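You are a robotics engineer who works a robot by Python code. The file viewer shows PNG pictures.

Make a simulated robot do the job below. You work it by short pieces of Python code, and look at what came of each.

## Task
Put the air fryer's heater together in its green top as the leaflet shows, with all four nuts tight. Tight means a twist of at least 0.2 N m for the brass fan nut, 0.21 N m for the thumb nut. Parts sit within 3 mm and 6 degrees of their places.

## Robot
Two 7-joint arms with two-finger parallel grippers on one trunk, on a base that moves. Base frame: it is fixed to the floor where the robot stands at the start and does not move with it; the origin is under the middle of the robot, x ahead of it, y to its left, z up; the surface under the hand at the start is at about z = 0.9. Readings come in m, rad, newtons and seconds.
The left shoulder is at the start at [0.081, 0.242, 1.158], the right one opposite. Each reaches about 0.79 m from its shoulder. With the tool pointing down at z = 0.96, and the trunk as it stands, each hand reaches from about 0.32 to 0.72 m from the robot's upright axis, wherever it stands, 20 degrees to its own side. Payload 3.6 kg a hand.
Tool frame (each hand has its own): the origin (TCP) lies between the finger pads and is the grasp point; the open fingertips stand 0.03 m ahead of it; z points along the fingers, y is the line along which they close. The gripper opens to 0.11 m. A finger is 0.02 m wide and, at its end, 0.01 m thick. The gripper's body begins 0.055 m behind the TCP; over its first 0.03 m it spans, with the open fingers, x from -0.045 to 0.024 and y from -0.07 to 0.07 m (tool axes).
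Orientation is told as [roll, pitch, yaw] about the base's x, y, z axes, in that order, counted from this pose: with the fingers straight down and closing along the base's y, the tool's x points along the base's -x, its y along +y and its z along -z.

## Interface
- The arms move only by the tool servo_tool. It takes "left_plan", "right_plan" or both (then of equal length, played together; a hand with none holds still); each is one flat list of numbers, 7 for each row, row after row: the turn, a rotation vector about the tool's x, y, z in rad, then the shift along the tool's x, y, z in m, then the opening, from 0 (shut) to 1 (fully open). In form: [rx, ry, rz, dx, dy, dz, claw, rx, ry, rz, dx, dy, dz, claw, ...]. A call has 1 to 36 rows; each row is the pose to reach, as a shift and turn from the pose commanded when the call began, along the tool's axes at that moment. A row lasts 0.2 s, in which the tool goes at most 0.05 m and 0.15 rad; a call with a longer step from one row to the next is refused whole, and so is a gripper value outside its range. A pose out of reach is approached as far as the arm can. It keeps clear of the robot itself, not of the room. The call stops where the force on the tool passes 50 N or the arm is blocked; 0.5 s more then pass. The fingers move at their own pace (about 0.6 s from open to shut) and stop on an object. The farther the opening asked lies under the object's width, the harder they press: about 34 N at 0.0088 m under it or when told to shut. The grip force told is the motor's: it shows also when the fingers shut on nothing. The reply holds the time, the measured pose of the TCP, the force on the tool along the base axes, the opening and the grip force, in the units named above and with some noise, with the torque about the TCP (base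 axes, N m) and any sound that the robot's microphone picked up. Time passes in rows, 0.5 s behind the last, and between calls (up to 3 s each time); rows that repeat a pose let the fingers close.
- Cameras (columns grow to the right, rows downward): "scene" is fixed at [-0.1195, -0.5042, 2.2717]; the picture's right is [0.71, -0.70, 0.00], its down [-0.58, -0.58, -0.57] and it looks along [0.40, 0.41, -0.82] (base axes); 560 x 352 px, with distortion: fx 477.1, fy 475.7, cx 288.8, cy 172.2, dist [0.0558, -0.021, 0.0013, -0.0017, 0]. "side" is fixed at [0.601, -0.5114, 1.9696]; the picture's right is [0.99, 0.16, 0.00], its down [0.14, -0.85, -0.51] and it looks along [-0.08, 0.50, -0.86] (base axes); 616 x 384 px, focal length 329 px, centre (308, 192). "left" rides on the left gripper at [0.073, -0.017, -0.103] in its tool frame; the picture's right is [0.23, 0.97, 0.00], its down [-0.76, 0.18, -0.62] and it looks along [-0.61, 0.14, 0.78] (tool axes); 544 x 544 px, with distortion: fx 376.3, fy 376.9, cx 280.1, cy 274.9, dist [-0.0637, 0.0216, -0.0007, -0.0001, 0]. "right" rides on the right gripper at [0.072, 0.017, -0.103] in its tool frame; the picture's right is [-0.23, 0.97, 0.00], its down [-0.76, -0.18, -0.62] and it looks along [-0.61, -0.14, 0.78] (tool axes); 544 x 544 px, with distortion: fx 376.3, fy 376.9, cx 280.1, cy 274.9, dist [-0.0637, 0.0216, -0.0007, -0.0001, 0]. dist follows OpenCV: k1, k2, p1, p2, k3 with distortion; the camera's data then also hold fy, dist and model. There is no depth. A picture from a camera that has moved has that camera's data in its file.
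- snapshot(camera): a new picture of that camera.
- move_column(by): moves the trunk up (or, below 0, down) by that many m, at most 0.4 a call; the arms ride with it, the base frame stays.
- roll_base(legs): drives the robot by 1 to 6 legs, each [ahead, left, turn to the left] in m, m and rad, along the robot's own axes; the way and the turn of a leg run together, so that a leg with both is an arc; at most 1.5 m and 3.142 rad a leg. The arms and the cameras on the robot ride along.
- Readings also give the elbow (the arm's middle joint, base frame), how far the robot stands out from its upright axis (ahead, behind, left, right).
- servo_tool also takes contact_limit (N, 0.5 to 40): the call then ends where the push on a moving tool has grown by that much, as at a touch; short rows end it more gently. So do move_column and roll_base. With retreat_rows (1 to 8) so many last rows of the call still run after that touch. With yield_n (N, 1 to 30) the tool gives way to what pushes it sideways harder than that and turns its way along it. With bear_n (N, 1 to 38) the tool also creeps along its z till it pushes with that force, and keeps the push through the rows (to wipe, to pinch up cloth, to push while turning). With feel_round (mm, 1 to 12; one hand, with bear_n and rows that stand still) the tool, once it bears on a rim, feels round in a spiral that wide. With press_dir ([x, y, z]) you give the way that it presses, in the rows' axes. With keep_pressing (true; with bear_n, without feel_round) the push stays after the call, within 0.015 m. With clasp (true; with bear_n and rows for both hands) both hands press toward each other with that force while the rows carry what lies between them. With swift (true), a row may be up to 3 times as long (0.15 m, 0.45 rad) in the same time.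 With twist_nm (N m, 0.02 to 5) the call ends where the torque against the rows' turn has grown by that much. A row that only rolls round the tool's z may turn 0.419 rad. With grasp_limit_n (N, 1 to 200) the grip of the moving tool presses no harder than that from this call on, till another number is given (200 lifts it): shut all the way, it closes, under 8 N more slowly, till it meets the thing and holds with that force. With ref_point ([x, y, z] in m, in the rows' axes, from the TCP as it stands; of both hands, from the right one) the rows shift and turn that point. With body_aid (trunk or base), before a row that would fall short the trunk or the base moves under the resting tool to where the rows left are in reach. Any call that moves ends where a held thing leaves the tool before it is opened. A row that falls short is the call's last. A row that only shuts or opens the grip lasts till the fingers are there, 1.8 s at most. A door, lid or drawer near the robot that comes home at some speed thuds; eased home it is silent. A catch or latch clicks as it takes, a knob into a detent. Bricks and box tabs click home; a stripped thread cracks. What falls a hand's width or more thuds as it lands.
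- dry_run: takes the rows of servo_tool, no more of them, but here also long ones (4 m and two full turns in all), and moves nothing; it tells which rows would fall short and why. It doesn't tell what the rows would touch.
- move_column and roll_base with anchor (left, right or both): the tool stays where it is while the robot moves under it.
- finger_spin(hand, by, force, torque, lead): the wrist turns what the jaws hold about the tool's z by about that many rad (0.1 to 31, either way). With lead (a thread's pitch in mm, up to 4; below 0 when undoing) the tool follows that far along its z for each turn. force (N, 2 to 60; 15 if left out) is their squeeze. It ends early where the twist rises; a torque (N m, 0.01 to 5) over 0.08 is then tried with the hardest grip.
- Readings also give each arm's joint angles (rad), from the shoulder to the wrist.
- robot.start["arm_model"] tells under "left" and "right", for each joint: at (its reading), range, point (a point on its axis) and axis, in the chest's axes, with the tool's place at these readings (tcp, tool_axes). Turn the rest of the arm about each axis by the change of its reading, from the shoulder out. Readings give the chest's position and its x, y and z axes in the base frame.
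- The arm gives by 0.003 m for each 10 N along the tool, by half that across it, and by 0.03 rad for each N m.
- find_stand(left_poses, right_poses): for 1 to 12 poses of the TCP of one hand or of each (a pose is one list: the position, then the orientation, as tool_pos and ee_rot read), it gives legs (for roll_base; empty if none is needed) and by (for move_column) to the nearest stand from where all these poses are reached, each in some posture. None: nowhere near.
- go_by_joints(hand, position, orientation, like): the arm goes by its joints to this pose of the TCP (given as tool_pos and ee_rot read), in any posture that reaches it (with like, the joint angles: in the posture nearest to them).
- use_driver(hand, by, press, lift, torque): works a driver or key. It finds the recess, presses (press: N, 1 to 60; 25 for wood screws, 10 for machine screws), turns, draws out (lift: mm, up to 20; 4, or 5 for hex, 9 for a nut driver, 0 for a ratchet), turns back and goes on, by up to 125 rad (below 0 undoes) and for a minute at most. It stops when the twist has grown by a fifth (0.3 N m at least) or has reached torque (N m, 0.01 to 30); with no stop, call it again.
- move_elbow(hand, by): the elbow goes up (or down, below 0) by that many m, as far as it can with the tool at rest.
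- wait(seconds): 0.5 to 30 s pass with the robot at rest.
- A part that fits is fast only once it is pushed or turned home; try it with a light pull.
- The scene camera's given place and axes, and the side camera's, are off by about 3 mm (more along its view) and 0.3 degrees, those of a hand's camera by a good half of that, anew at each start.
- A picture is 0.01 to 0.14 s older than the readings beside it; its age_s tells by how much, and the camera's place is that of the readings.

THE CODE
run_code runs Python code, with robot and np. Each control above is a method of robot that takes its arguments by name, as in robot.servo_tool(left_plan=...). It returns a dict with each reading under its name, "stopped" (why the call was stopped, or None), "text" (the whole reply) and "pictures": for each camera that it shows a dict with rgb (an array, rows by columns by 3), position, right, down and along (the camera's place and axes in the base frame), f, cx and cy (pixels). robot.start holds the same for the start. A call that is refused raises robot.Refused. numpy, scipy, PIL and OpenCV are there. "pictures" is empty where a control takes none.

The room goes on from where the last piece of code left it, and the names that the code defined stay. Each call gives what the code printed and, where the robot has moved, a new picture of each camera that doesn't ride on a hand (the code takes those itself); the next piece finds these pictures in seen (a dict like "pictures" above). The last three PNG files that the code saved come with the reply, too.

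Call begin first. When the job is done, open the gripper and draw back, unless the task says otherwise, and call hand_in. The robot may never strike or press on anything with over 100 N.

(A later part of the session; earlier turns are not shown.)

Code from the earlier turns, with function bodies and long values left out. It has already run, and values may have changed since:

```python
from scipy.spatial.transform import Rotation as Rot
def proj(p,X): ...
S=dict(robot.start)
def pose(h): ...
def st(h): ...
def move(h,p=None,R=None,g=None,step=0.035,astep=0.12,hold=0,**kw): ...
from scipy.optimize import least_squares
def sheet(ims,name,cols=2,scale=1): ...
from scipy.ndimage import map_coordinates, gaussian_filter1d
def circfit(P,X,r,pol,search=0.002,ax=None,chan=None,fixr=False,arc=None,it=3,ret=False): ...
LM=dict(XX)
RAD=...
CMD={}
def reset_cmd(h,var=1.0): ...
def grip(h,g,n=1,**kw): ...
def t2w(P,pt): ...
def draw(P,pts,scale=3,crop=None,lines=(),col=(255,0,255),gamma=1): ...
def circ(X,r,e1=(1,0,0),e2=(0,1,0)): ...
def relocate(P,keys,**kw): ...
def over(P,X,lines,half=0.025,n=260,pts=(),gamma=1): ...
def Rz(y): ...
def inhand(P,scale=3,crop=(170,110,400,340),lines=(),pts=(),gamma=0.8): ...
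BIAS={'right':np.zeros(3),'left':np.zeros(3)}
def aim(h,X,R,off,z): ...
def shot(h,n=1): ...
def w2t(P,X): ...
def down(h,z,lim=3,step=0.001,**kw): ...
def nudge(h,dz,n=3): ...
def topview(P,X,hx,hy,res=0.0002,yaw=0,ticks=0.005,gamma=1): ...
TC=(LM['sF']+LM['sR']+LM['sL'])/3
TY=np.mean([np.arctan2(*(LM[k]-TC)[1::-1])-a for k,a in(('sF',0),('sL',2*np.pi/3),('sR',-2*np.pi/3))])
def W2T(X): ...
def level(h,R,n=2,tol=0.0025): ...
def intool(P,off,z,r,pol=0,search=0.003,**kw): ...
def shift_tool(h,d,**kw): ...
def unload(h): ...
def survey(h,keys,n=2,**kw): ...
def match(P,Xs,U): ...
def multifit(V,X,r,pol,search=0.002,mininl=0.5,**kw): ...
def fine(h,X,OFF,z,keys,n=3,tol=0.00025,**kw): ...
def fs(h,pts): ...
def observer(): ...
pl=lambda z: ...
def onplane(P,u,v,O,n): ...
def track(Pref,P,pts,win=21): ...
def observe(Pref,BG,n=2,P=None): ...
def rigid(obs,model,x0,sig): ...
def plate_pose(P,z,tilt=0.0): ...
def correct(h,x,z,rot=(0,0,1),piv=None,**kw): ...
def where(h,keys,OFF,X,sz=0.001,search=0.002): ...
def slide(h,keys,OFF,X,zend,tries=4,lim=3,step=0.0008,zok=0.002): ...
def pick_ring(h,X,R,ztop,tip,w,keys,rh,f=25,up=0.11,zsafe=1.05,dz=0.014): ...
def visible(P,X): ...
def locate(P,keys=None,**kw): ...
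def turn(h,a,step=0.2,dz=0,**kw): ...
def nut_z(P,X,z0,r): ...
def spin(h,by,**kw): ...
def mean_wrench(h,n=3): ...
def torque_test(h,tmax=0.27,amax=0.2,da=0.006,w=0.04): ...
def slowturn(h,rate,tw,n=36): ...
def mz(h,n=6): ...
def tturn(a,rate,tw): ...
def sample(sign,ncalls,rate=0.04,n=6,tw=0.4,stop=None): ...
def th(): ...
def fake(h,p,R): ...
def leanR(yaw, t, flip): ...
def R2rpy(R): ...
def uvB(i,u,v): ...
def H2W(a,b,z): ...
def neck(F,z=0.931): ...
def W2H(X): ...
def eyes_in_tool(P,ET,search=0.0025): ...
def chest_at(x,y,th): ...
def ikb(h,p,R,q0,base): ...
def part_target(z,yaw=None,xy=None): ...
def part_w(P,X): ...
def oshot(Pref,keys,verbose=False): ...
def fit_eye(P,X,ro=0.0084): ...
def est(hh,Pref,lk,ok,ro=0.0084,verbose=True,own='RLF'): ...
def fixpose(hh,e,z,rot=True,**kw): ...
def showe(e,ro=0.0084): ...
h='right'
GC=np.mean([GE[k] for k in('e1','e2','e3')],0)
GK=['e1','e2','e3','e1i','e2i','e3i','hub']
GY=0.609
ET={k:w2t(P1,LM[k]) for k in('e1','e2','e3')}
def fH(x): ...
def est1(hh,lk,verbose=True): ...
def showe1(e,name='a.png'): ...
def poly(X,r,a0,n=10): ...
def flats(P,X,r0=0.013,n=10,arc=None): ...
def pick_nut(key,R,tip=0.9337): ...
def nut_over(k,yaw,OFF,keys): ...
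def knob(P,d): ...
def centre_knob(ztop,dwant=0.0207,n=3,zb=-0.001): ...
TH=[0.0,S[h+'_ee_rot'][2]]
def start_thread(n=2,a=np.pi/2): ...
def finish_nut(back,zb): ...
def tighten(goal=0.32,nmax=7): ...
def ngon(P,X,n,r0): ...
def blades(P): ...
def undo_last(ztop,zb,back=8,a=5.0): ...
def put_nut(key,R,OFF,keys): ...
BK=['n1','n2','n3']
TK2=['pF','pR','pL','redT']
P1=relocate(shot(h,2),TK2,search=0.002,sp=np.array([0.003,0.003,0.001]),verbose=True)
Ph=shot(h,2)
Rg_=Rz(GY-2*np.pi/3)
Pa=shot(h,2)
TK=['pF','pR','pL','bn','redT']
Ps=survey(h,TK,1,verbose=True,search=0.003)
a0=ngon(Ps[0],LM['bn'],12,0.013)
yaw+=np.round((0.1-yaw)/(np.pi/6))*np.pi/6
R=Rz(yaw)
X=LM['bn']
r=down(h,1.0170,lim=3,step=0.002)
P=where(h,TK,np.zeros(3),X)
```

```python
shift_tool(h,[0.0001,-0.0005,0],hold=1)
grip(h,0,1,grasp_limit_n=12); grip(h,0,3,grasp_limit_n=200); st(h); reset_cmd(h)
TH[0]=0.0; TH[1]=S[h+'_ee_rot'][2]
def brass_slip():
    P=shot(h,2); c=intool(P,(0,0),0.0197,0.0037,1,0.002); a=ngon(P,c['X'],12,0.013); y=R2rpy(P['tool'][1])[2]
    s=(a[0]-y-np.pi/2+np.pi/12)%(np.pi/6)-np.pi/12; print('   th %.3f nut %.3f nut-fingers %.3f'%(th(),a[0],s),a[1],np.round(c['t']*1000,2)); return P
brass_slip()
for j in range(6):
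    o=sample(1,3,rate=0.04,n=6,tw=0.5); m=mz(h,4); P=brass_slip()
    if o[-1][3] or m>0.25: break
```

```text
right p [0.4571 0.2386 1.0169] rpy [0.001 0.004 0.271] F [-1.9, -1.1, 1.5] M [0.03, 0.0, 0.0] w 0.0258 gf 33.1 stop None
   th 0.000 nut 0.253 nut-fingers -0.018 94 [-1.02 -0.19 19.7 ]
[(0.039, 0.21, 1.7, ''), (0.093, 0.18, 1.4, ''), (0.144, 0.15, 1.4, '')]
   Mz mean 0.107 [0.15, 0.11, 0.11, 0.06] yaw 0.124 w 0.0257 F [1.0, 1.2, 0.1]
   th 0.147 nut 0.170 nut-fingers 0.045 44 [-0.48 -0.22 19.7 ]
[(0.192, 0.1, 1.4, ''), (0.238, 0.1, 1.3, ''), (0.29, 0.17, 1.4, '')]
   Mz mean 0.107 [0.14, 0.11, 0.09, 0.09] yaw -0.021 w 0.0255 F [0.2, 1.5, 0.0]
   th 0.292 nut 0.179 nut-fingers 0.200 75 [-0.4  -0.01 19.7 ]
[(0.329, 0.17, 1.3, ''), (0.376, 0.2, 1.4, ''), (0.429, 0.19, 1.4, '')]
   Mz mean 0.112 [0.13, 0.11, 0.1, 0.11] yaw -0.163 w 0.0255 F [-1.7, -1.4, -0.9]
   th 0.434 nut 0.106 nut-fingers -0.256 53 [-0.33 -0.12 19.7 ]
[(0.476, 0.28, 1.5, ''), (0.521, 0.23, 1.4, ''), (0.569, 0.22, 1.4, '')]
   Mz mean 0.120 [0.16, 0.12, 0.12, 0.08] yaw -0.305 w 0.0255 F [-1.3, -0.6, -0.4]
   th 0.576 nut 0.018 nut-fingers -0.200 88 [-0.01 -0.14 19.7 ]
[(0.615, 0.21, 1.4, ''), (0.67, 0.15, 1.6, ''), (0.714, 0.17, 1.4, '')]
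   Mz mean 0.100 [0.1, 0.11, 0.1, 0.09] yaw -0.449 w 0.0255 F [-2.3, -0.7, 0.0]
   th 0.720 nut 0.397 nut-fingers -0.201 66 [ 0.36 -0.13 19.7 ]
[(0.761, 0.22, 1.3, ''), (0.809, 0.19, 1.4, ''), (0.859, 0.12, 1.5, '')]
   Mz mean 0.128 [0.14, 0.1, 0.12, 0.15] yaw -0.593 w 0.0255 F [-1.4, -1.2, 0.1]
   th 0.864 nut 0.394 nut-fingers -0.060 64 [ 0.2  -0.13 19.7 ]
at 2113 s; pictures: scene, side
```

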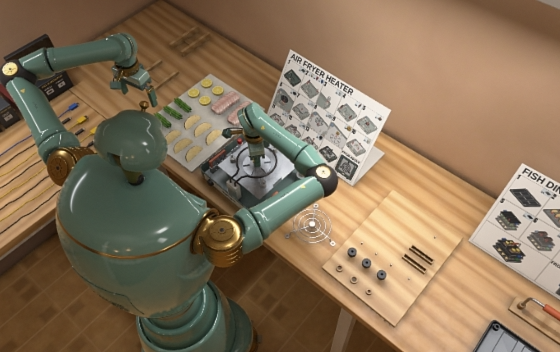

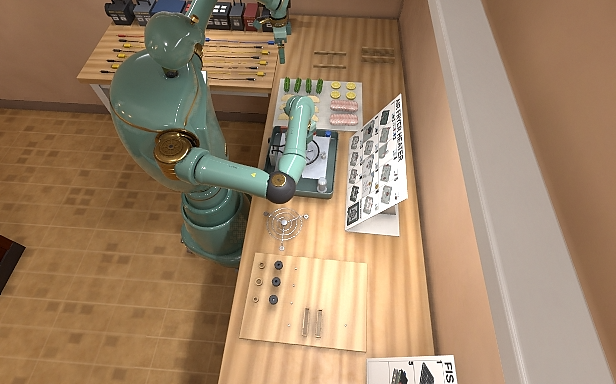

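```python
Pk=shot(h,3); grip(h,0.04/0.11,2); reset_cmd(h); Pk2=relocate(shot(h,3),TK,search=0.002,sp=np.array([0.003,0.003,0.001]),verbose=True)
print(ngon(Pk2,LM['bn'],12,0.013),nut_z(Pk2,LM['bn'],0.997,0.0037),Pk2['tool'][0])
sheet([inhand(Q) for Q in(Pk,Pk2)],'a.png')
sheet([topview(Q,[TC[0],TC[1],0.979],0.055,0.055,0.00025,TY,ticks=0.01) for Q in(Ps[0],Pk2)]+[topview(Q,LM['bn'],0.02,0.02,0.00009,TY,ticks=0.01) for Q in(Ps[0],Pk2)],'b.png',cols=2)
```

```text
['pR', 'bn'] [ 0.01  0.07 -0.01 -0.06]
(0.417, 69) (0.9972, array([0.01, 0.01]), 0.81) [0.4545 0.238  1.0171]
at 2114 s; pictures: scene, side, a.png, b.png
```

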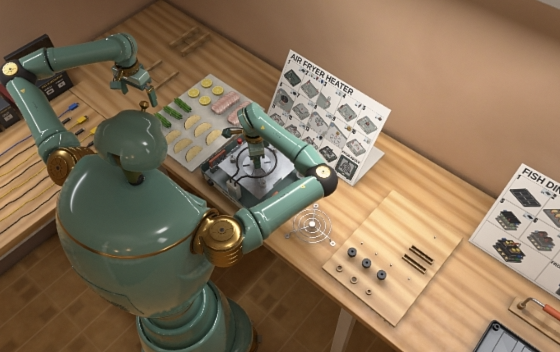

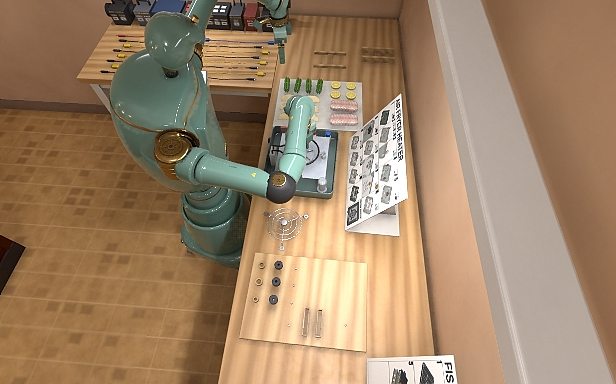

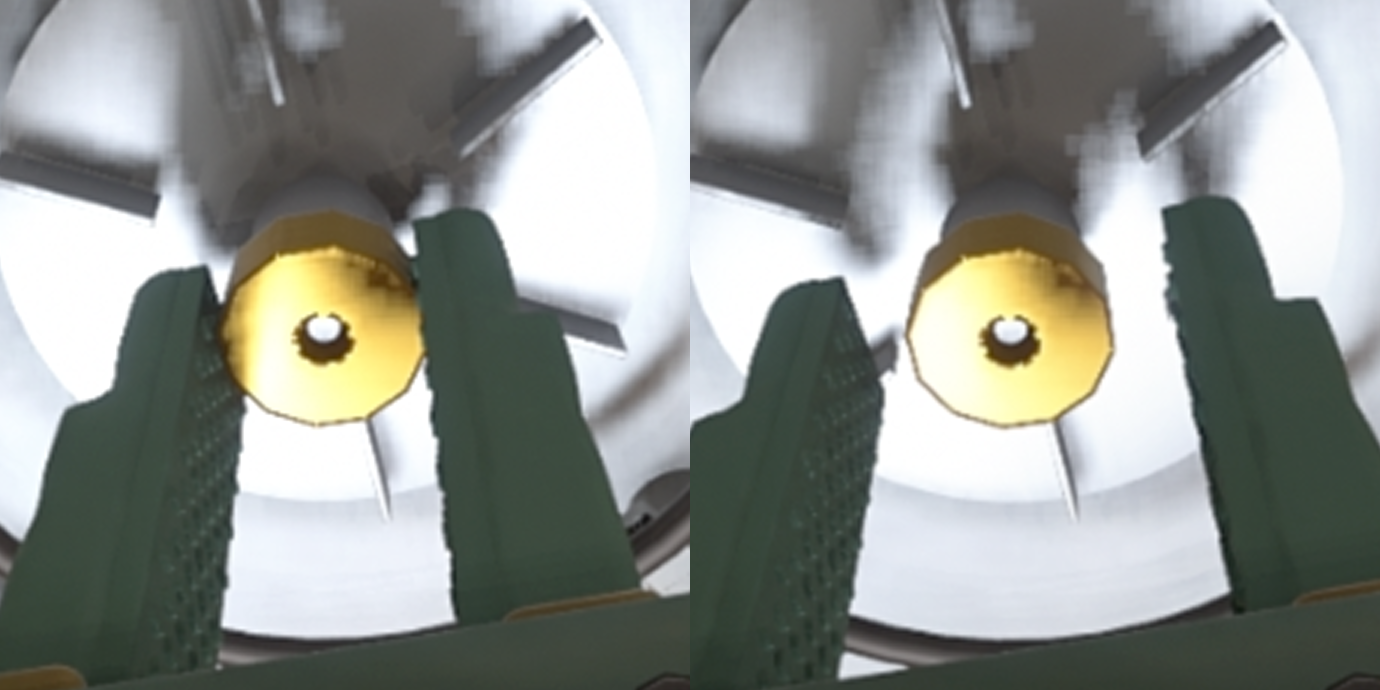

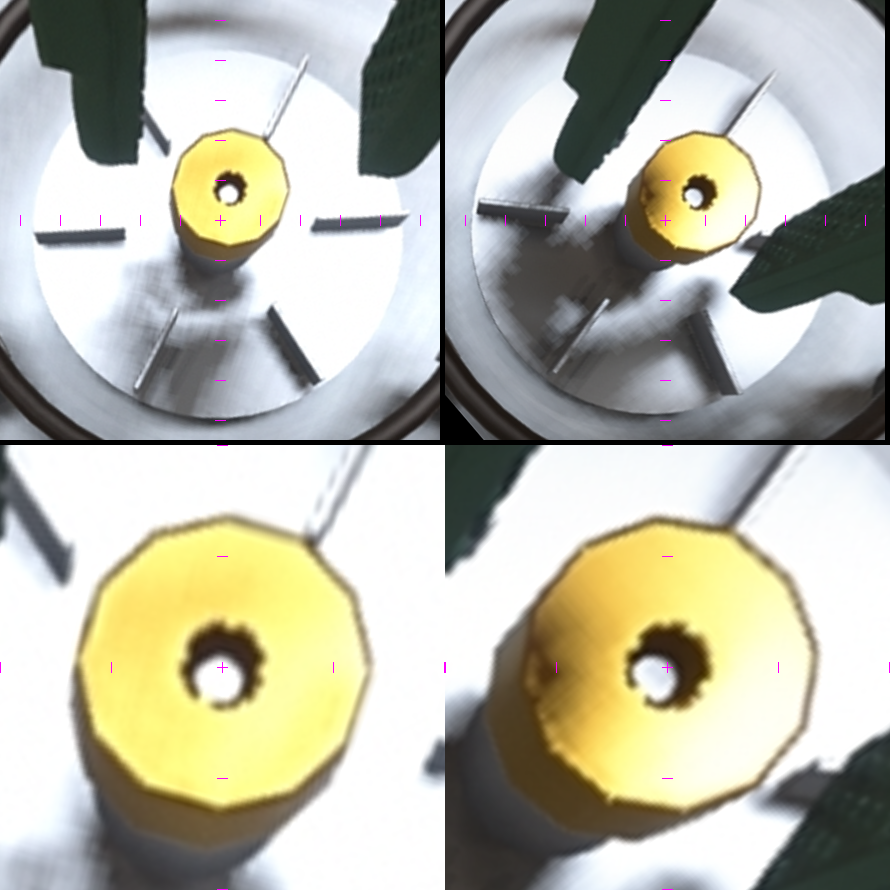

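```python
def fan_angle(P):
    th_=np.radians(np.arange(0,360,0.25)); rr=np.linspace(0.030,0.044,15); img=P['rgb'].astype(float).mean(2)
    pts=np.array([TC[0],TC[1],0.975])+rr[None,:,None]*np.stack([np.cos(th_),np.sin(th_),0*th_],1)[:,None,:]; uv=proj(P,pts.reshape(-1,3))
    v=map_coordinates(img,[uv[:,1],uv[:,0]],order=1,mode='nearest').reshape(len(th_),-1).mean(1); g=np.abs(gaussian_filter1d(v,3,order=1,mode='wrap'))
    g=np.minimum(g,np.percentile(g,97)); f=gaussian_filter1d(g.reshape(6,-1).sum(0),10,mode='wrap'); return round(float(np.radians(f.argmax()*0.25)),3)
def brass_open():
    P=shot(h,3); c=intool(P,(0,0),0.0197,0.0037,1,0.002); a=ngon(P,c['X'],12,0.013); b=flats(P,c['X'],0.0129,12)
    print('   th %.3f nut'%th(),a,np.round(b,4),'fan',fan_angle(P),np.round(c['t']*1000,2)); return P,c['t']
P,t=brass_open(); log=[P]
for j in range(4):
    if np.linalg.norm(t[:2])>0.0005: shift_tool(h,[t[0]*0.8,t[1]*0.8,0],hold=1)
    grip(h,0,1,grasp_limit_n=12); grip(h,0,3,grasp_limit_n=200); reset_cmd(h); st(h)
    o=sample(1,3,rate=0.04,n=6,tw=0.5)
    grip(h,0.04/0.11,2); reset_cmd(h); P,t=brass_open(); log.append(P)
sheet([topview(Q,[TC[0],TC[1],0.979],0.055,0.055,0.0004,TY,ticks=0.01) for Q in log]+[topview(Q,LM['bn'],0.018,0.018,0.00013,TY,ticks=0.01) for Q in log],'b.png',cols=5)
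```

```text
th 0.864 nut (0.412, 73) [0.3996 0.0131 0.8265] fan 0.493 [-0.01 -0.62 19.7 ]
right p [0.4559 0.2383 1.0176] rpy [-0.002  0.    -0.593] F [0.2, 1.0, 0.5] M [0.01, 0.02, -0.02] w 0.0252 gf 33.2 stop None
[(0.91, 0.14, 1.4, ''), (0.954, 0.1, 1.5, ''), (1.003, 0.21, 1.4, '')]
   th 1.012 nut (0.391, 88) [0.3785 0.0131 0.7755] fan 0.511 [-0.13  0.65 19.7 ]
right p [0.4565 0.2381 1.0188] rpy [ 0.002 -0.003 -0.739] F [0.1, 0.6, 1.1] M [0.01, -0.04, 0.0] w 0.025 gf 33.8 stop None
[(1.049, 0.31, 2.1, ''), (1.096, 0.42, 1.4, ''), (1.145, 0.43, 1.4, '')]
   th 1.155 nut (0.371, 87) [0.3759 0.0131 0.7653] fan 0.476 [-0.45 -0.07 19.7 ]
right p [0.4566 0.2383 1.0185] rpy [-0.001  0.    -0.881] F [-1.4, -1.2, 0.1] M [0.01, 0.01, 0.03] w 0.0255 gf 33.5 stop None
[(1.189, 0.39, 2.2, ''), (1.24, 0.37, 1.3, ''), (1.295, 0.21, 1.6, '')]
   th 1.302 nut (0.357, 83) [0.3735 0.0131 0.7755] fan 0.449 [-0.47 -0.4  19.7 ]
right p [0.4552 0.2375 1.0189] rpy [ 0.006  0.    -1.032] F [-2.1, -0.9, 0.9] M [0.0, -0.01, -0.01] w 0.0254 gf 33.6 stop None
[(1.341, 0.15, 1.4, ''), (1.389, 0.21, 1.4, ''), (1.429, 0.29, 1.2, '')]
   th 1.448 nut (0.372, 87) [0.365  0.0132 0.8144] fan 0.432 [ 0.18 -0.68 19.7 ]
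at 2146 s; pictures: scene, side, b.png
```

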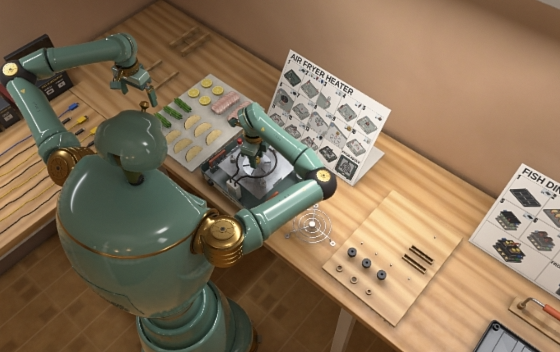

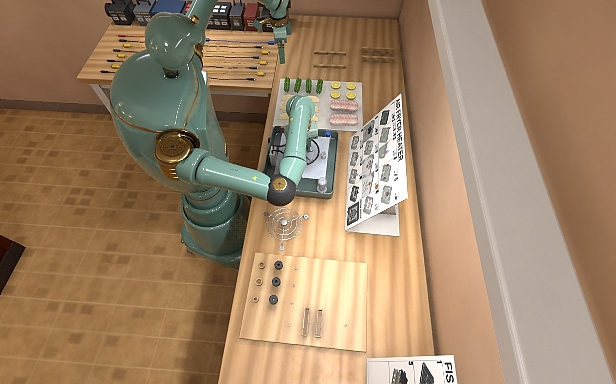

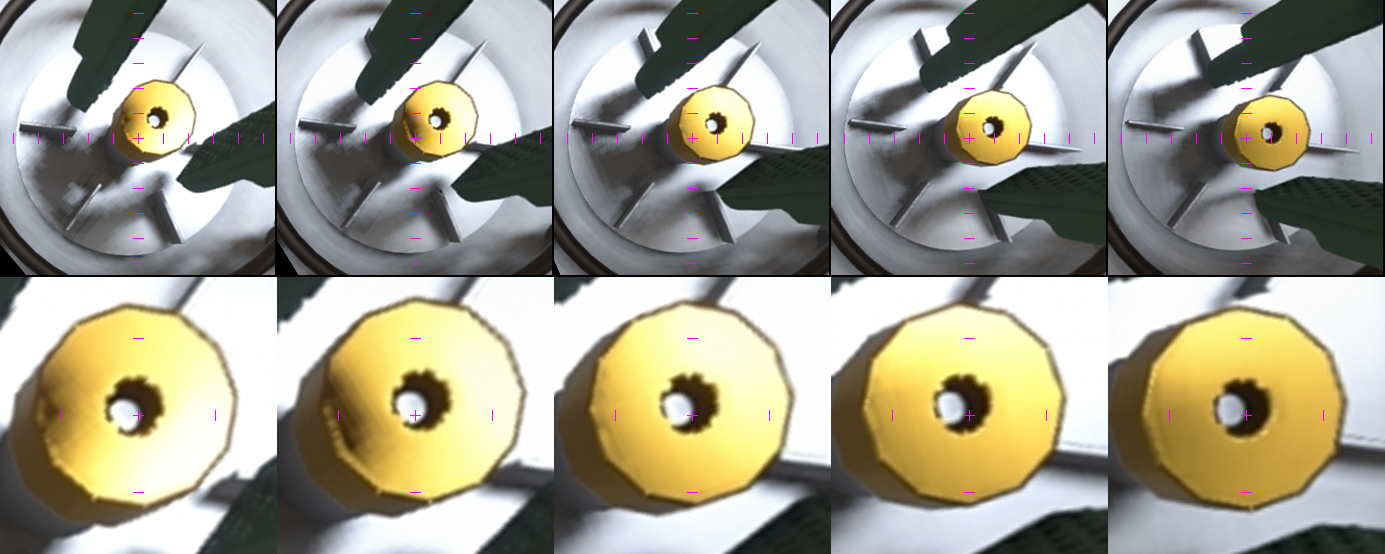

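```python
r=turn(h,0.10); reset_cmd(h); P,t=brass_open()
if np.linalg.norm(t[:2])>0.0004: shift_tool(h,[t[0]*0.8,t[1]*0.8,0],hold=1)
grip(h,0,1,grasp_limit_n=12); grip(h,0,3,grasp_limit_n=200); reset_cmd(h); st(h)
o=sample(1,2,rate=0.04,n=6,tw=0.55); m=mz(h,8)
grip(h,0.04/0.11,2); reset_cmd(h); P,t=brass_open()
```

```text
th 1.539 nut (0.365, 89) [0.3691 0.0132 0.9286] fan 0.419 [ 0.88 -0.49 19.7 ]
right p [0.4551 0.2385 1.0187] rpy [-0.001 -0.001 -1.276] F [-1.9, -1.1, 0.6] M [0.01, 0.02, -0.03] w 0.0257 gf 33.7 stop None
[(1.58, 0.22, 1.7, ''), (1.632, 0.21, 1.4, '')]
   Mz mean 0.171 [0.22, 0.17, 0.19, 0.17, 0.14, 0.17, 0.17, 0.14] yaw -1.364 w 0.0257 F [-1.3, -0.6, 1.3]
   th 1.635 nut (0.369, 86) [0.3686 0.0131 0.9388] fan 0.423 [-0.53  0.22 19.7 ]
at 2158 s; pictures: scene, side
```

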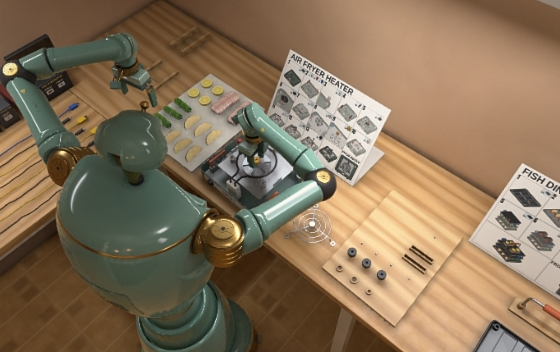

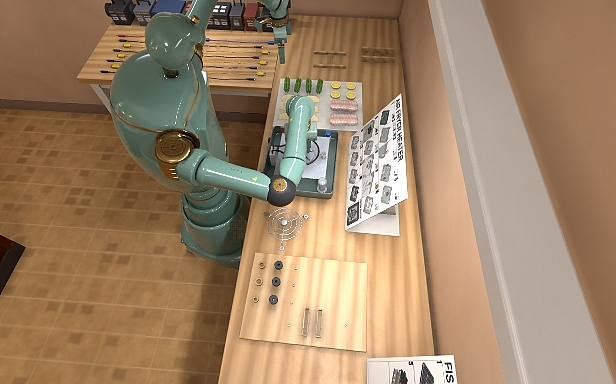

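```python
r=turn(h,1.02-th(),step=0.2); reset_cmd(h); level(h,Rz(S[h+'_ee_rot'][2])); P,t=brass_open()
for j in range(2):
    if np.linalg.norm(t[:2])>0.0004: shift_tool(h,[t[0]*0.8,t[1]*0.8,0],hold=1); P,t=brass_open()
grip(h,0,1,grasp_limit_n=12); grip(h,0,3,grasp_limit_n=200); reset_cmd(h); st(h)
o=sample(1,3,rate=0.04,n=6,tw=0.55); m=mz(h,8)
grip(h,0.04/0.11,2); reset_cmd(h); P,t=brass_open()
```

```text
rpy [0.001, -0.001, -0.754]
   th 1.025 nut (0.387, 73) [0.3732 0.0131 0.7143] fan 0.502 [-0.51  0.33 19.7 ]
   th 1.026 nut (0.404, 61) [0.3719 0.0131 0.7245] fan 0.497 [-0.42 -0.47 19.7 ]
   th 1.026 nut (0.381, 87) [0.3748 0.0131 0.7653] fan 0.497 [-0.2  0.1 19.7]
right p [0.4554 0.237  1.0164] rpy [ 0.001  0.001 -0.755] F [0.7, 1.4, 0.1] M [0.04, -0.04, 0.02] w 0.0253 gf 33.4 stop None
[(1.064, 0.35, 2.1, ''), (1.106, 0.34, 1.4, ''), (1.154, 0.46, 1.3, '')]
   Mz mean 0.395 [0.45, 0.42, 0.4, 0.38, 0.41, 0.36, 0.38, 0.36] yaw -0.888 w 0.0258 F [0.9, 2.0, -0.2]
   th 1.169 nut (0.369, 83) [0.3779 0.0131 0.7041] fan 0.445 [-0.19  0.33 19.7 ]
at 2172 s; pictures: scene, side
```

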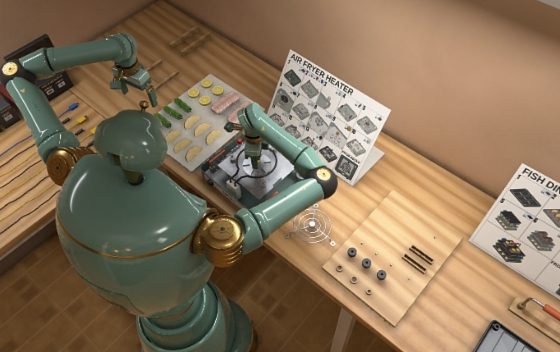

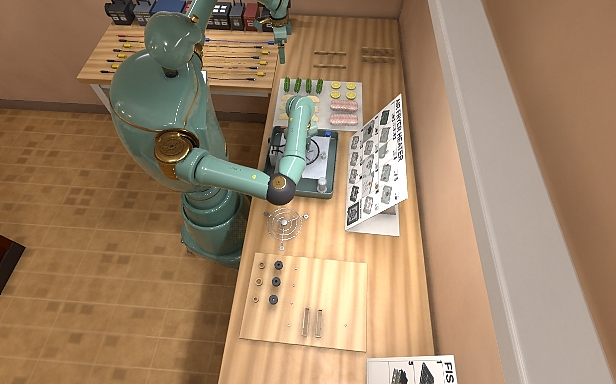

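```python
move(h,CMD[h][0]+[0,0,0.03],step=0.006,contact_limit=4); move(h,[*CMD[h][0][:2],1.11]); Pb=shot(h,2)
R=Rz(GY-2*np.pi/3); X=LM['hub']
move(h,[0.445,0.1,1.11],Rz(-1.1),g=0.04/0.11); move(h,[X[0],X[1],1.04],R); BIAS[h]=np.zeros(3)
Ps=survey(h,GK,1,verbose=True,search=0.003)
move(h,aim(h,X,R,[0,0,0],0.985),R,step=0.015); level(h,R); Ps2=survey(h,GK,1,verbose=True,search=0.002)
move(h,aim(h,X,R,[0,0,0],0.968),R,g=0.032/0.11,step=0.008)
P=fine(h,X,np.zeros(3),0.968,GK,search=0.002,n=1,tol=0.0005)
r=down(h,0.9537,lim=2.5,step=0.001)
if r['stopped']: move(h,CMD[h][0]+[0,0,0.001])
P1=relocate(shot(h,2),GK,search=0.002,sp=np.array([0.003,0.003,0.001]),sr=0.002,verbose=True); print(P1['tool'][0],P1['off'])
tR_=P1['tool'][1]; HAX=(tR_.T@np.array([1.,0,0]),tR_.T@np.array([0,1.,0])); ET={k:w2t(P1,LM[k]) for k in('e1','e2')}
eyes_in_tool(P1,ET)
grip(h,0,1,grasp_limit_n=10); grip(h,0,2,grasp_limit_n=30); st(h); Pg=shot(h,2); eg=eyes_in_tool(Pg,ET)
r=move(h,CMD[h][0]+[0,0,0.012],step=0.002,hold=4); st(h); Ph=shot(h,2); eh=eyes_in_tool(Ph,ET)
sheet([draw(Pb,[],1.5,(0,0,544,400)),draw(Ph,[],1.5,(0,0,544,400),[circ(t2w(Ph,t),0.0084) for t in ET.values()])],'a.png')
```

```text
['e1', 'e2', 'e3', 'e1i', 'e2i', 'e3i', 'hub'] [ 0.12 -0.23  0.    0.29 -0.02  0.04  0.08 -0.1   0.2   0.25 -0.16 -0.09 -0.3  -0.05]
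true-cmd [[-0.11, 1.5, 0.6]]
rpy [-0.003, 0.003, -1.487]
['e1', 'e2', 'e3', 'e1i', 'e2i', 'e3i', 'hub'] [ 0.17 -0.15  0.29  0.32 -0.15  0.17  0.06 -0.17  0.1   0.31 -0.49 -0.11 -0.26 -0.21]
true-cmd [[0.27, 1.52, -0.07]]
err mm [-0.25 -0.62 -0.5 ]
err mm [-0.4  -0.1   0.36]
z true 0.9547 F [0.1, 0.5, -0.2] M [-0.01, 0.0, -0.01] w 0.0324
['e1', 'e2', 'e1i', 'e2i', 'hub'] [ 0.18 -0.03  0.07  0.03 -0.01  0.06 -0.04  0.21 -0.21 -0.31]
[ 0.4405 -0.0339  0.9542] [-0.001  -0.0005  0.0003 -0.0007 -0.002   0.0033]
   e1 shift [-0.07 -0.  ] r 8.37 0.92 uv [451.9  39.4] inner (array([452.1,  39.3]), 3.61, 1.0)
   e2 shift [-0.04  0.03] r 8.56 0.74 uv [ 82.9 132. ] inner (array([ 83.1, 131.9]), 3.55, 1.0)
right p [ 0.4417 -0.0355  0.9544] rpy [-0.001  0.007 -1.489] F [0.8, 0.1, 0.4] M [0.0, 0.01, 0.01] w 0.0205 gf 28.8 stop None
   e1 shift [-0.39 -0.67] r 8.41 0.92 uv [450.8  41.6] inner (array([450.9,  41.5]), 3.59, 1.0)
   e2 shift [-0.78 -0.69] r 8.63 0.75 uv [ 82.1 134. ] inner (array([ 82.2, 133.8]), 3.56, 1.0)
right p [ 0.4402 -0.0351  0.9658] rpy [-0.001  0.007 -1.489] F [0.7, 0.2, -0.5] M [0.02, 0.0, 0.0] w 0.0205 gf 28.6 stop None
   e1 shift [-0.4  -0.67] r 8.37 0.92 uv [450.7  41.7] inner (array([450.9,  41.5]), 3.61, 1.0)
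   e2 shift [-0.77 -0.69] r 8.64 0.78 uv [ 82.1 134. ] inner (array([ 82.3, 133.8]), 3.59, 1.0)
at 2189 s; pictures: scene, side, a.png
```

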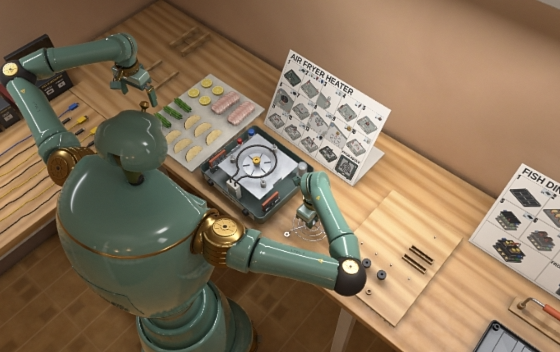

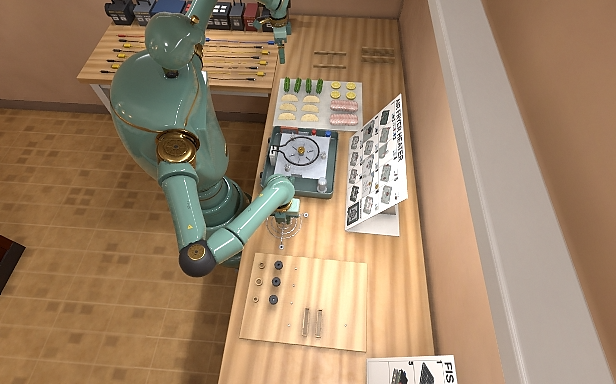

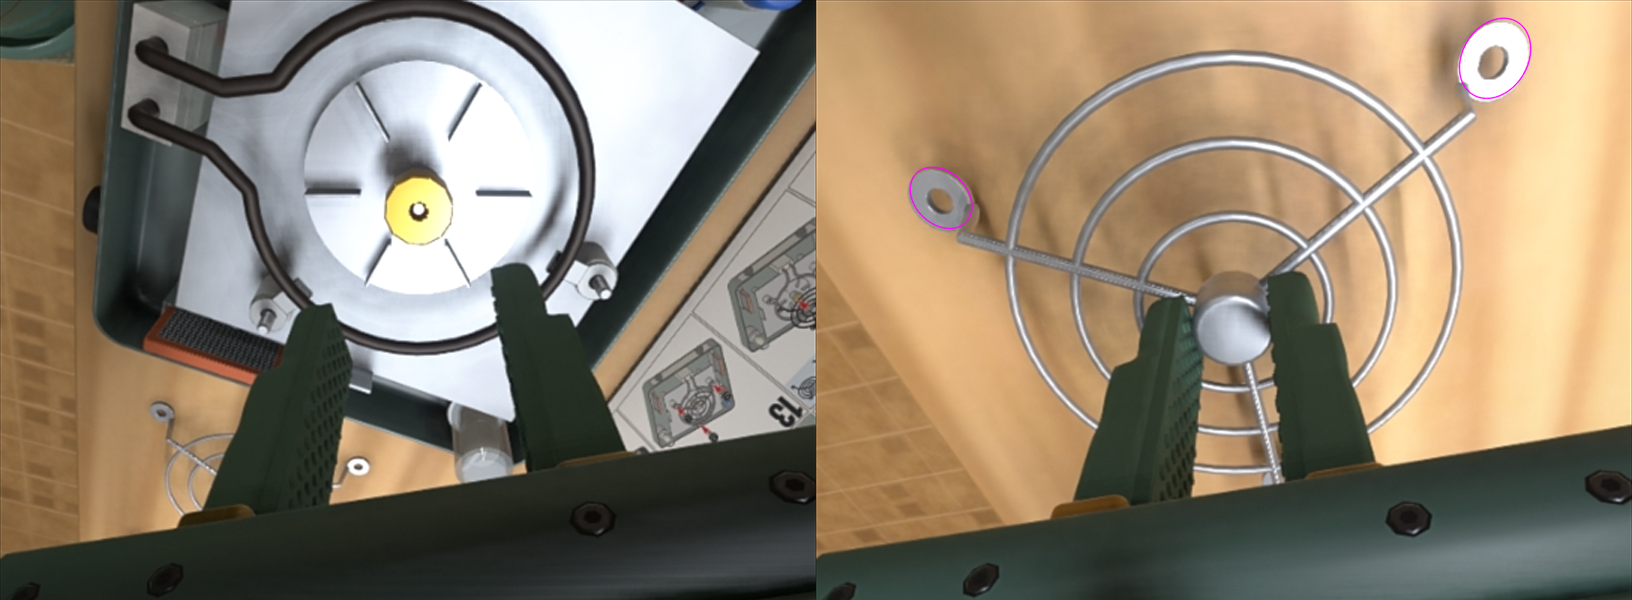

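```python
uvs=[np.array([82.2,133.9]),np.array([450.8,41.6])]
Rg=P1['tool'][1]; Rg=Rg@Rot.from_rotvec(0.6*Rot.from_matrix(Rg.T@Pg['tool'][1]).as_rotvec()).as_matrix()
x0=np.r_[w2t(P1,[GC[0],GC[1],0.9035]),GY-2*np.pi/3]; s=least_squares(fH,x0,x_scale=0.001); print(x0*1000,s.x*1000,s.fun)
PT=[s.x[:3].copy(),Rg.T@Rot.from_euler('z',s.x[3]).as_matrix()]
p,Rp=part_target(0.989); print(p,R2rpy(Rp))
move(h,CMD[h][0]+[0,0,0.145],step=0.02); BIAS[h]=np.zeros(3)
move(h,[0.45,0.15,1.11],Rz(-0.7),step=0.025); move(h,[p[0],p[1],1.11],Rp,step=0.02)
TK2=['pF','pR','pL','bn','redT','blueT']
Ps=survey(h,TK2,1,verbose=True,search=0.003)
move(h,p+[0,0,0.04]-BIAS[h],Rp,step=0.01,contact_limit=3); level(h,Rp)
def errs(e): return max(np.linalg.norm(e['E'][k][:2]-LM['p'+k][:2]) for k in 'RLF')
def yerr(e): return Rot.from_matrix(Rot.from_euler('z',TY).as_matrix()@e['R'].T).as_rotvec()
for j in range(3):
    e=est1(h,TK2); w=yerr(e); print('  rot err',np.round(w*1000,1))
    if errs(e)<0.0007: break
    fixpose(h,e,1.027,rot=bool(np.abs(w).max()>0.006),step=0.003,contact_limit=3,hold=1)
fixpose(h,e if errs(e)<0.0007 else est1(h,TK2),1.006,rot=False,step=0.002,contact_limit=2.5,hold=1)
e=est1(h,['redT','blueT','bn']); showe1(e)
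```

```text
[    0.2833     0.4342    50.6821 -1485.3951] [   -0.3427    -0.0201    50.2351 -1488.0134] [ 0.1166 -0.062  -0.101  -0.003  -0.8941]
[0.4542 0.2375 1.0392] [-0.0018  0.0052  0.0424]
['pF', 'pR', 'redT', 'blueT'] [ 1.65  1.45  0.01 -0.05 -0.1  -0.32 -0.33 -0.01]
true-cmd [[-1.53, -0.67, -0.24]]
rpy [-0.005, 0.002, 0.043]
['pR', 'pL', 'bn', 'redT', 'blueT'] [-0.02 -0.02  0.   -0.03  0.07  0.02 -0.13 -0.01  0.07  0.04]
  eye-stud mm {'R': [1.32, -0.24, 1029.3], 'L': [1.43, -0.13, 1028.5], 'F': [1.32, -0.28, 1029.3]} F [0.6, -0.3, -1.1] M [0.0, 0.0, -0.03]
  rot err [5.3 3.9 0.9]
  move [-1.31  0.21 -2.02] rot [0. 0. 0.]
['pR', 'bn', 'redT', 'blueT'] [-0.06  0.07  0.13 -0.09 -0.03 -0.05 -0.05  0.07]
  eye-stud mm {'R': [-0.21, 0.39, 1027.0], 'L': [-0.3, 0.49, 1026.0], 'F': [-0.32, 0.52, 1027.0]} F [-0.4, -0.2, -0.5] M [0.01, 0.01, -0.01]
  rot err [ 7.1  4.5 -0.4]
  move [  0.32  -0.47 -20.67] rot [0. 0. 0.]
['redT', 'blueT'] [-0.05  0.01  0.06 -0.01]
  eye-stud mm {'R': [0.72, -1.08, 1006.0], 'L': [0.44, -0.99, 1005.3], 'F': [0.51, -0.79, 1006.2]} F [-0.2, 0.1, -0.6] M [-0.01, -0.02, 0.0]
at 2201 s; pictures: scene, side, a.png
```

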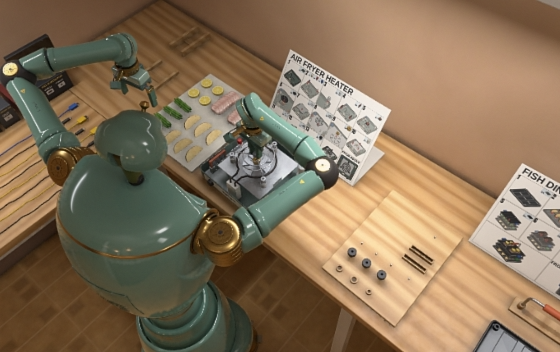

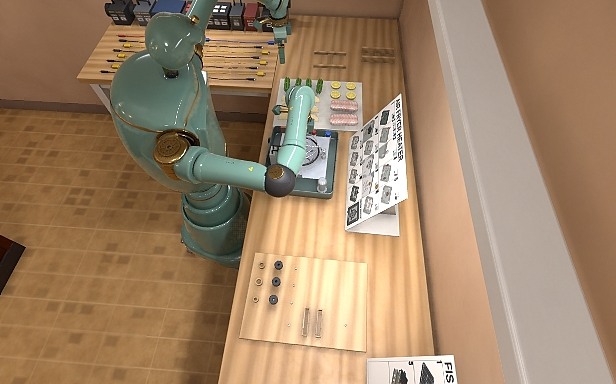

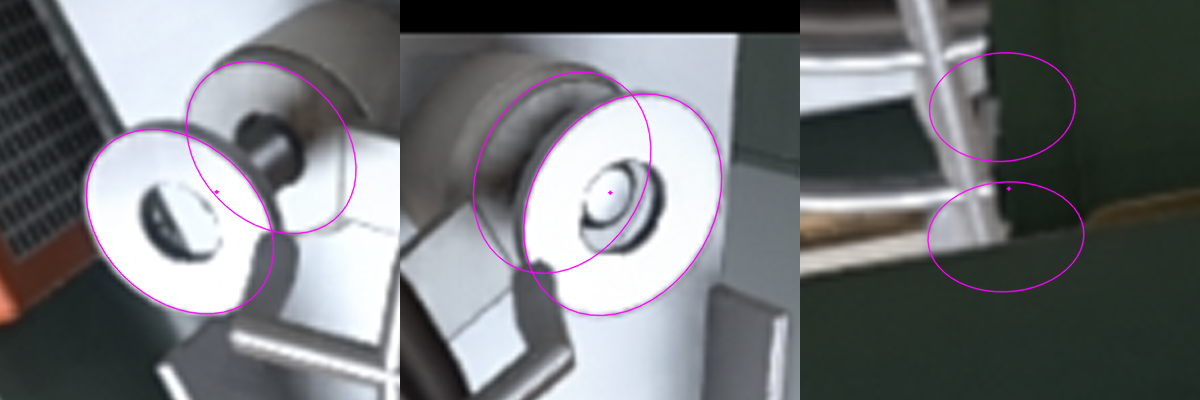

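```python
for j in range(3):
    d=np.mean([e['E'][k][:2]-LM['p'+k][:2] for k in 'RLF'],0)
    if errs(e)<0.0007: break
    move(h,CMD[h][0]+[-0.7*d[0],-0.7*d[1],-0.0004],hold=1); CMD[h][2]=0; e=est1(h,['redT','blueT','bn'])
if errs(e)<0.001:
    r=move(h,CMD[h][0]+[0,0,0.995-e['c'][2]],step=0.0008,contact_limit=2.5,hold=2); st(h)
    e=est1(h,['redT','blueT','pR','pL'])
    if not r['stopped']:
        d=np.mean([e['E'][k][:2]-LM['p'+k][:2] for k in 'RLF'],0)
        r=move(h,CMD[h][0]+[-0.6*d[0],-0.6*d[1],-0.008],step=0.0007,contact_limit=3,hold=2); st(h)
        for k in range(4):
            if S[h+'_contact_force'][2]>3: break
            nudge(h,-0.0007,4); CMD[h][2]=0
        e=est1(h,['redT','blueT','pR','pL'])
showe1(e)
```

```text
['redT', 'blueT'] [-0.04 -0.01  0.05  0.01]
  eye-stud mm {'R': [0.3, -0.14, 1006.0], 'L': [0.1, -0.05, 1005.1], 'F': [0.14, 0.07, 1006.0]} F [-0.1, -0.2, -0.3] M [0.01, -0.01, 0.0]
right p [0.4562 0.2381 1.046 ] rpy [-0.005  0.002  0.043] F [-0.1, 0.2, -0.1] M [-0.01, 0.01, 0.01] w 0.0205 gf 28.3 stop None
['redT', 'blueT', 'pR', 'pL'] [-0.13 -0.03  0.09 -0.02 -0.03 -0.01  0.06  0.04]
  eye-stud mm {'R': [-0.25, -0.41, 995.2], 'L': [-0.33, -0.3, 994.3], 'F': [-0.35, -0.28, 995.2]} F [-0.1, 0.2, -0.1] M [-0.01, 0.01, 0.01]
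STOPPED: stopped in row 11 (right hand): the force on the tool changed by as much as was asked; the commanded pose now lies on the row's line, as far along as the tool got
right p [0.4543 0.2389 1.0407] rpy [-0.005  0.002  0.043] F [0.2, -0.4, -1.1] M [-0.01, 0.02, 0.0] w 0.0205 gf 29.0 stop stopped in row 11 (right hand): the force on the tool changed by as much as was asked; the commanded pose now lies on the row's line, as far along as the tool got
nudge -0.0007 z 1.0399 F [0.7, 0.5, 0.6] M [0.06, 0.01, 0.01] w 0.0205
nudge -0.0007 z 1.0398 F [0.4, -0.2, 3.2] M [0.11, 0.0, 0.01] w 0.0205
['redT', 'blueT', 'pR', 'pL'] [-0.12 -0.02  0.1   0.01 -0.01 -0.01  0.03  0.01]
  eye-stud mm {'R': [-0.18, 0.29, 989.5], 'L': [-0.23, 0.39, 989.2], 'F': [-0.26, 0.39, 990.0]} F [0.4, -0.2, 3.2] M [0.11, 0.0, 0.01]
at 2210 s; pictures: scene, side, a.png
```

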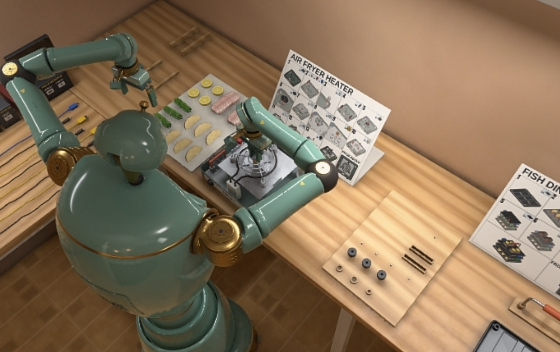

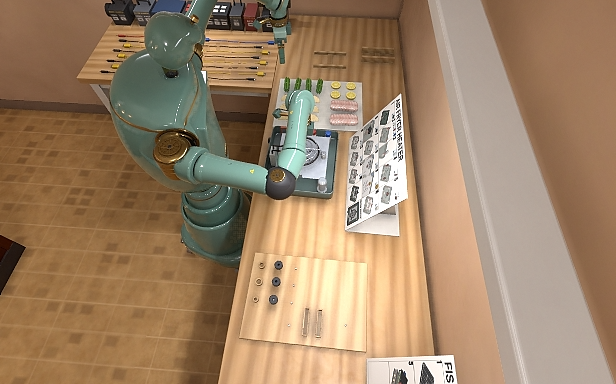

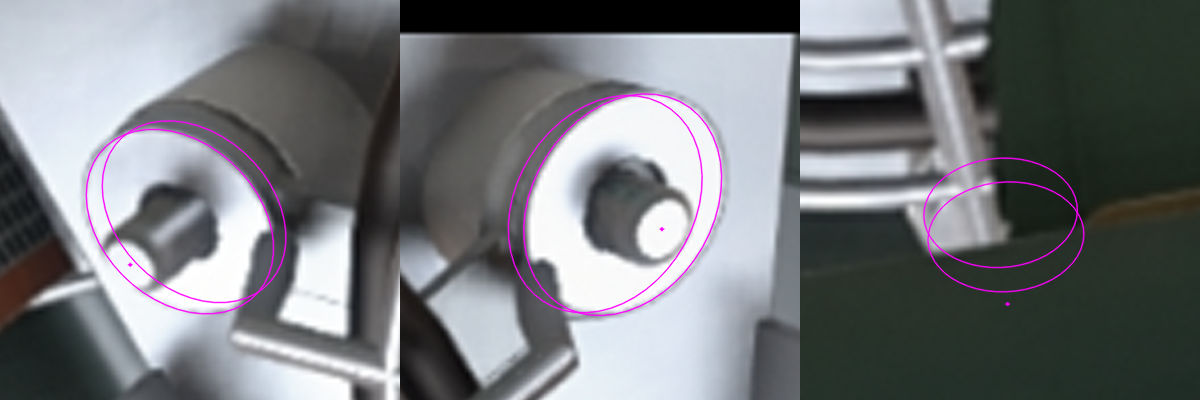

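```python
unload(h); grip(h,0.032/0.11,3); r=move(h,CMD[h][0]+[0,0,0.02],step=0.004,contact_limit=4); move(h,CMD[h][0]+[0,0,0.04])
V6=[]; TK2=['pF','pR','pL','redT']
for p,Rv in [((0.44,0.23,1.11),Rz(0.2)),((0.47,0.22,1.11),Rz(-0.7)),((0.46,0.23,1.11),Rz(-1.5))]:
    move(h,p,Rv,g=1.0,hold=1)
    P=relocate(shot(h,2),TK2,search=0.0015,sp=np.array([0.003,0.003,0.0006]),verbose=True); V6.append(P)
Xk,rk=multifit(V6,[TC[0],TC[1],1.018],0.0098,0,0.0015,mininl=0.4); LM['hubT']=Xk; RAD['hubT']=(rk,0)
ims=[]
for P in V6:
    for k in 'FRL':
        X=LM['p'+k]
        if visible(P,X): ims.append(over(P,[X[0],X[1],0.987],[circ([X[0],X[1],0.9893],0.0084)],0.02,n=220,pts=[X]))
sheet(ims,'b.png',cols=4)
def fetch_nut(key):
    X=LM[key]; R=Rz(-1.2)
    move(h,[*CMD[h][0][:2],1.12]); move(h,[0.46,0.1,1.12],Rz(-1.2),g=0.04/0.11); move(h,[0.46,-0.1,1.11],R); move(h,[X[0],X[1],1.03],R); BIAS[h]=np.zeros(3)
    Ps=survey(h,BK,1,verbose=True,search=0.003); c=circfit(Ps[0],X,0.0035,1,0.002); LM[key]=c['X']; fl=flats(Ps[0],c['X']); print(c['X'],fl)
    yaw=fl[0]-np.pi/2; yaw+=np.round((-1.3-yaw)/(np.pi/5))*np.pi/5; R=Rz(yaw); print(yaw)
    P1,Pg,Ph,OFF=pick_nut(key,R); print(knob(Ph,0.0207)); BK.remove(key)
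    sheet([inhand(Q,lines=[circ(t2w(Q,OFF),0.0035)],gamma=0.6) for Q in(P1,Pg,Ph)],'a.png',cols=3,scale=0.6)
    return OFF
BK=['n1','n2','n3']; OFF=fetch_nut('n1')
```

```text
unloaded [0.7, 1.0, 0.9] 1.0409
['pF', 'pR', 'pL'] [ 0.03 -0.31 -0.07  0.02  0.04  0.13]
['pF', 'pR'] [-0.08 -0.16  0.08  0.11]
['pF', 'pR'] [-0.06  0.01  0.07 -0.04]
[0.4538 0.2374 1.0182] r [9.57 9.85 9.64] [0.19, 0.36, 0.17]
['n1', 'n2', 'n3'] [ 0.14 -0.23 -0.46  0.41  0.14 -0.  ]
true-cmd [[1.47, 1.04, 1.45]]
[ 0.4557 -0.19    0.943 ] (0.3642618016054581, 0.013405649109823397, 0.979381443298969)
-1.2065345251894384
rpy [-0.001, 0.002, -1.2]
true-cmd [[1.25, 0.61, 2.8]]
down [-1.21 -0.01 20.7 ] 0.8333333333333334 z read 0.9611
down [ 0.13  0.06 20.7 ] 0.7777777777777778 z read 0.9614
right p [ 0.454  -0.1913  0.9612] rpy [-0.001  0.002 -1.2  ] F [0.5, -0.2, 0.9] M [0.04, -0.01, -0.01] w 0.0271 gf 19.0 stop None
right p [ 0.4547 -0.1922  0.9811] rpy [-0.001  0.002 -1.2  ] F [-0.1, 0.1, -0.1] M [0.01, 0.02, 0.01] w 0.0271 gf 19.7 stop None
held [-0.19 -0.24 20.7 ] 0.8472222222222222 at y=0 [ 0.81  0.   19.01]
(array([-0.0002, -0.0002,  0.0207]), 0.019417540899612076, (0.36360057014423636, 0.013510065533469973, 0.826530612244898), 0.005637093809479687)
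at 2233 s; pictures: scene, side, b.png, a.png
```

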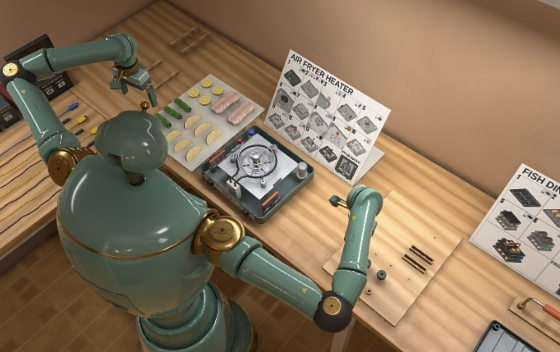

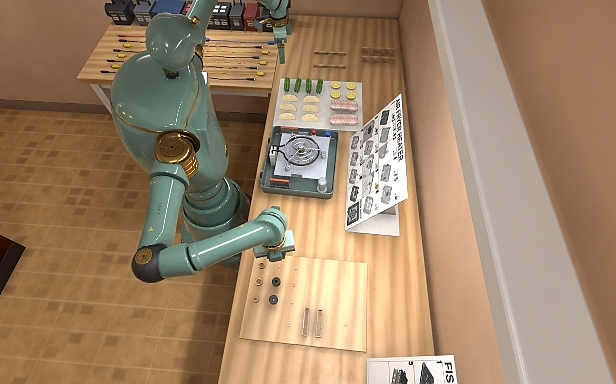

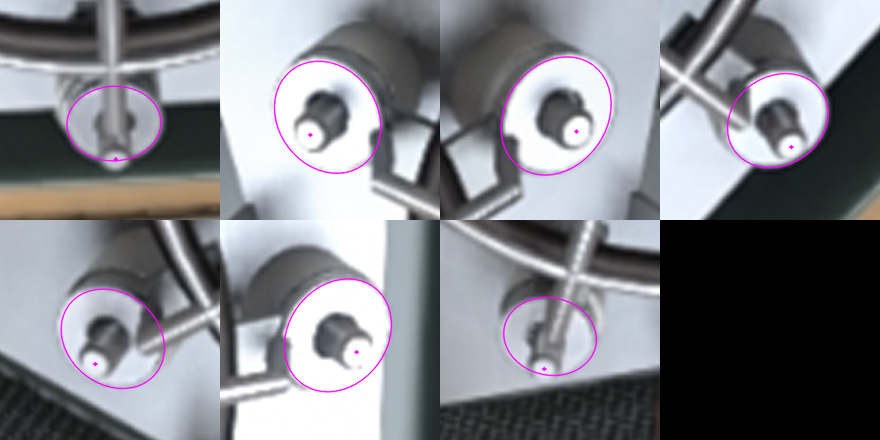

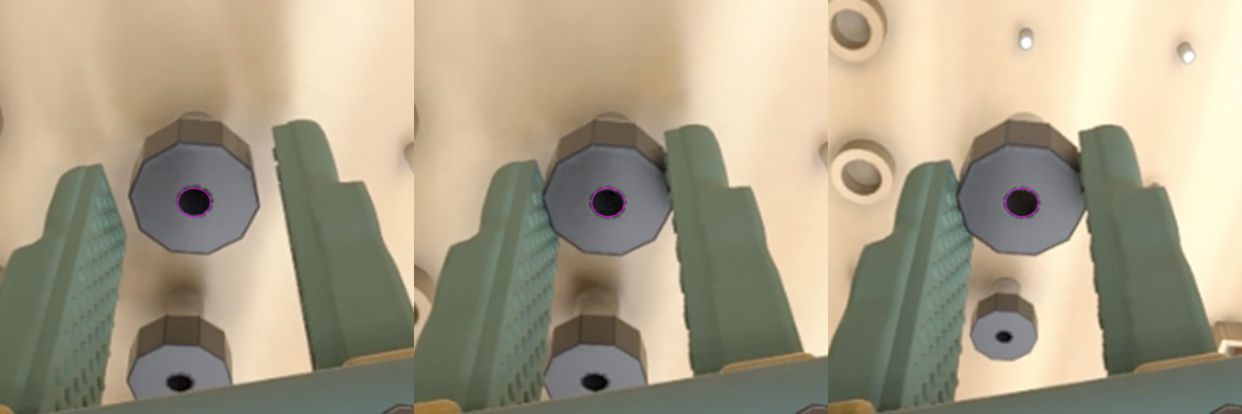

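```python
Ph=shot(h,3); OFF=intool(Ph,(0,0),0.019,0.0035,1,0.002)['t']; print(OFF*1000)
TK3=['pF','pR','pL','hubT','redT']; k='pR'; X=LM[k]; OB=OFF+[0,0,0.032]
Pa,Pb=nut_over(k,-0.1,OFF,TK3)
def lower_nut(ks):
    CMD[h][2]=0; r=move(h,CMD[h][0]+[0,0,-0.012],step=0.0007,contact_limit=2.5); st(h)
    for j in range(5):
        if S[h+'_contact_force'][2]>2: break
        nudge(h,-0.0005,4); CMD[h][2]=0
    P=where(h,ks,OB,X); zb=t2w(P,OB)[2]; print('nut bottom z',zb,'by reading',pose(h)[0][2]-OB[2]); return P,zb
P,zb_=lower_nut(['hubT','pL'])
sheet([draw(Q,[LM[j] for j in TK3],1.0,(0,0,544,400),[circ(t2w(Q,OFF),0.0035)]) for Q in(Pa,Pb,P)],'a.png',cols=3)
```

```text
[ 0.7817  0.0095 19.    ]
rpy [-0.002, 0.003, -0.097]
['hubT'] [-0. -0.]
err mm [ 1.99  2.   -5.57]
['pR', 'hubT'] [ 0.06 -0.07 -0.06  0.05]
err mm [-0.99 -1.07  0.61]
['pR', 'hubT'] [ 0.04 -0.06 -0.04  0.05]
err mm [-0.01  0.23  0.25]
['hubT'] [ 0. -0.]
err mm [-0.38  0.23 -0.01]
['hubT'] [-0. -0.]
err mm [ 1.27  0.51 -0.22]
['hubT'] [-0. -0.]
err mm [ 0.68 -0.23 -0.19]
['hubT'] [-0.  0.]
err mm [-0.33  0.13 -0.14]
[1.574, 0.74, -1.269, 2.168, -2.344, 2.264, -2.145] [-0.001, 0.005, -0.097]
STOPPED: stopped in row 8 (right hand): the force on the tool changed by as much as was asked; the commanded pose now lies on the row's line, as far along as the tool got
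right p [0.4189 0.163  1.0508] rpy [-0.001  0.004 -0.1  ] F [-1.6, 0.2, -0.7] M [-0.02, 0.05, 0.0] w 0.0271 gf 18.7 stop stopped in row 8 (right hand): the force on the tool changed by as much as was asked; the commanded pose now lies on the row's line, as far along as the tool got
nudge -0.0005 z 1.0514 F [-0.4, -1.2, 0.7] M [0.02, 0.07, -0.03] w 0.0271
nudge -0.0005 z 1.0491 F [-0.6, -0.7, -0.7] M [-0.02, 0.05, 0.02] w 0.0271
nudge -0.0005 z 1.0488 F [-1.7, 0.2, 0.3] M [-0.02, 0.08, 0.0] w 0.0271
nudge -0.0005 z 1.0499 F [-2.4, 0.2, -0.2] M [-0.03, 0.07, 0.02] w 0.0271
nudge -0.0005 z 1.0495 F [-1.8, -0.7, -0.1] M [0.01, 0.1, -0.01] w 0.0271
   tcp [0.4152 0.1617 1.0488] err [-0.47 -0.26] F [-1.8, -0.7, -0.1] M [0.01, 0.1, -0.01] [-0.001, 0.006, -0.1]
nut bottom z 0.9977841918145568 by reading 0.998
at 2252 s; pictures: scene, side, a.png
```

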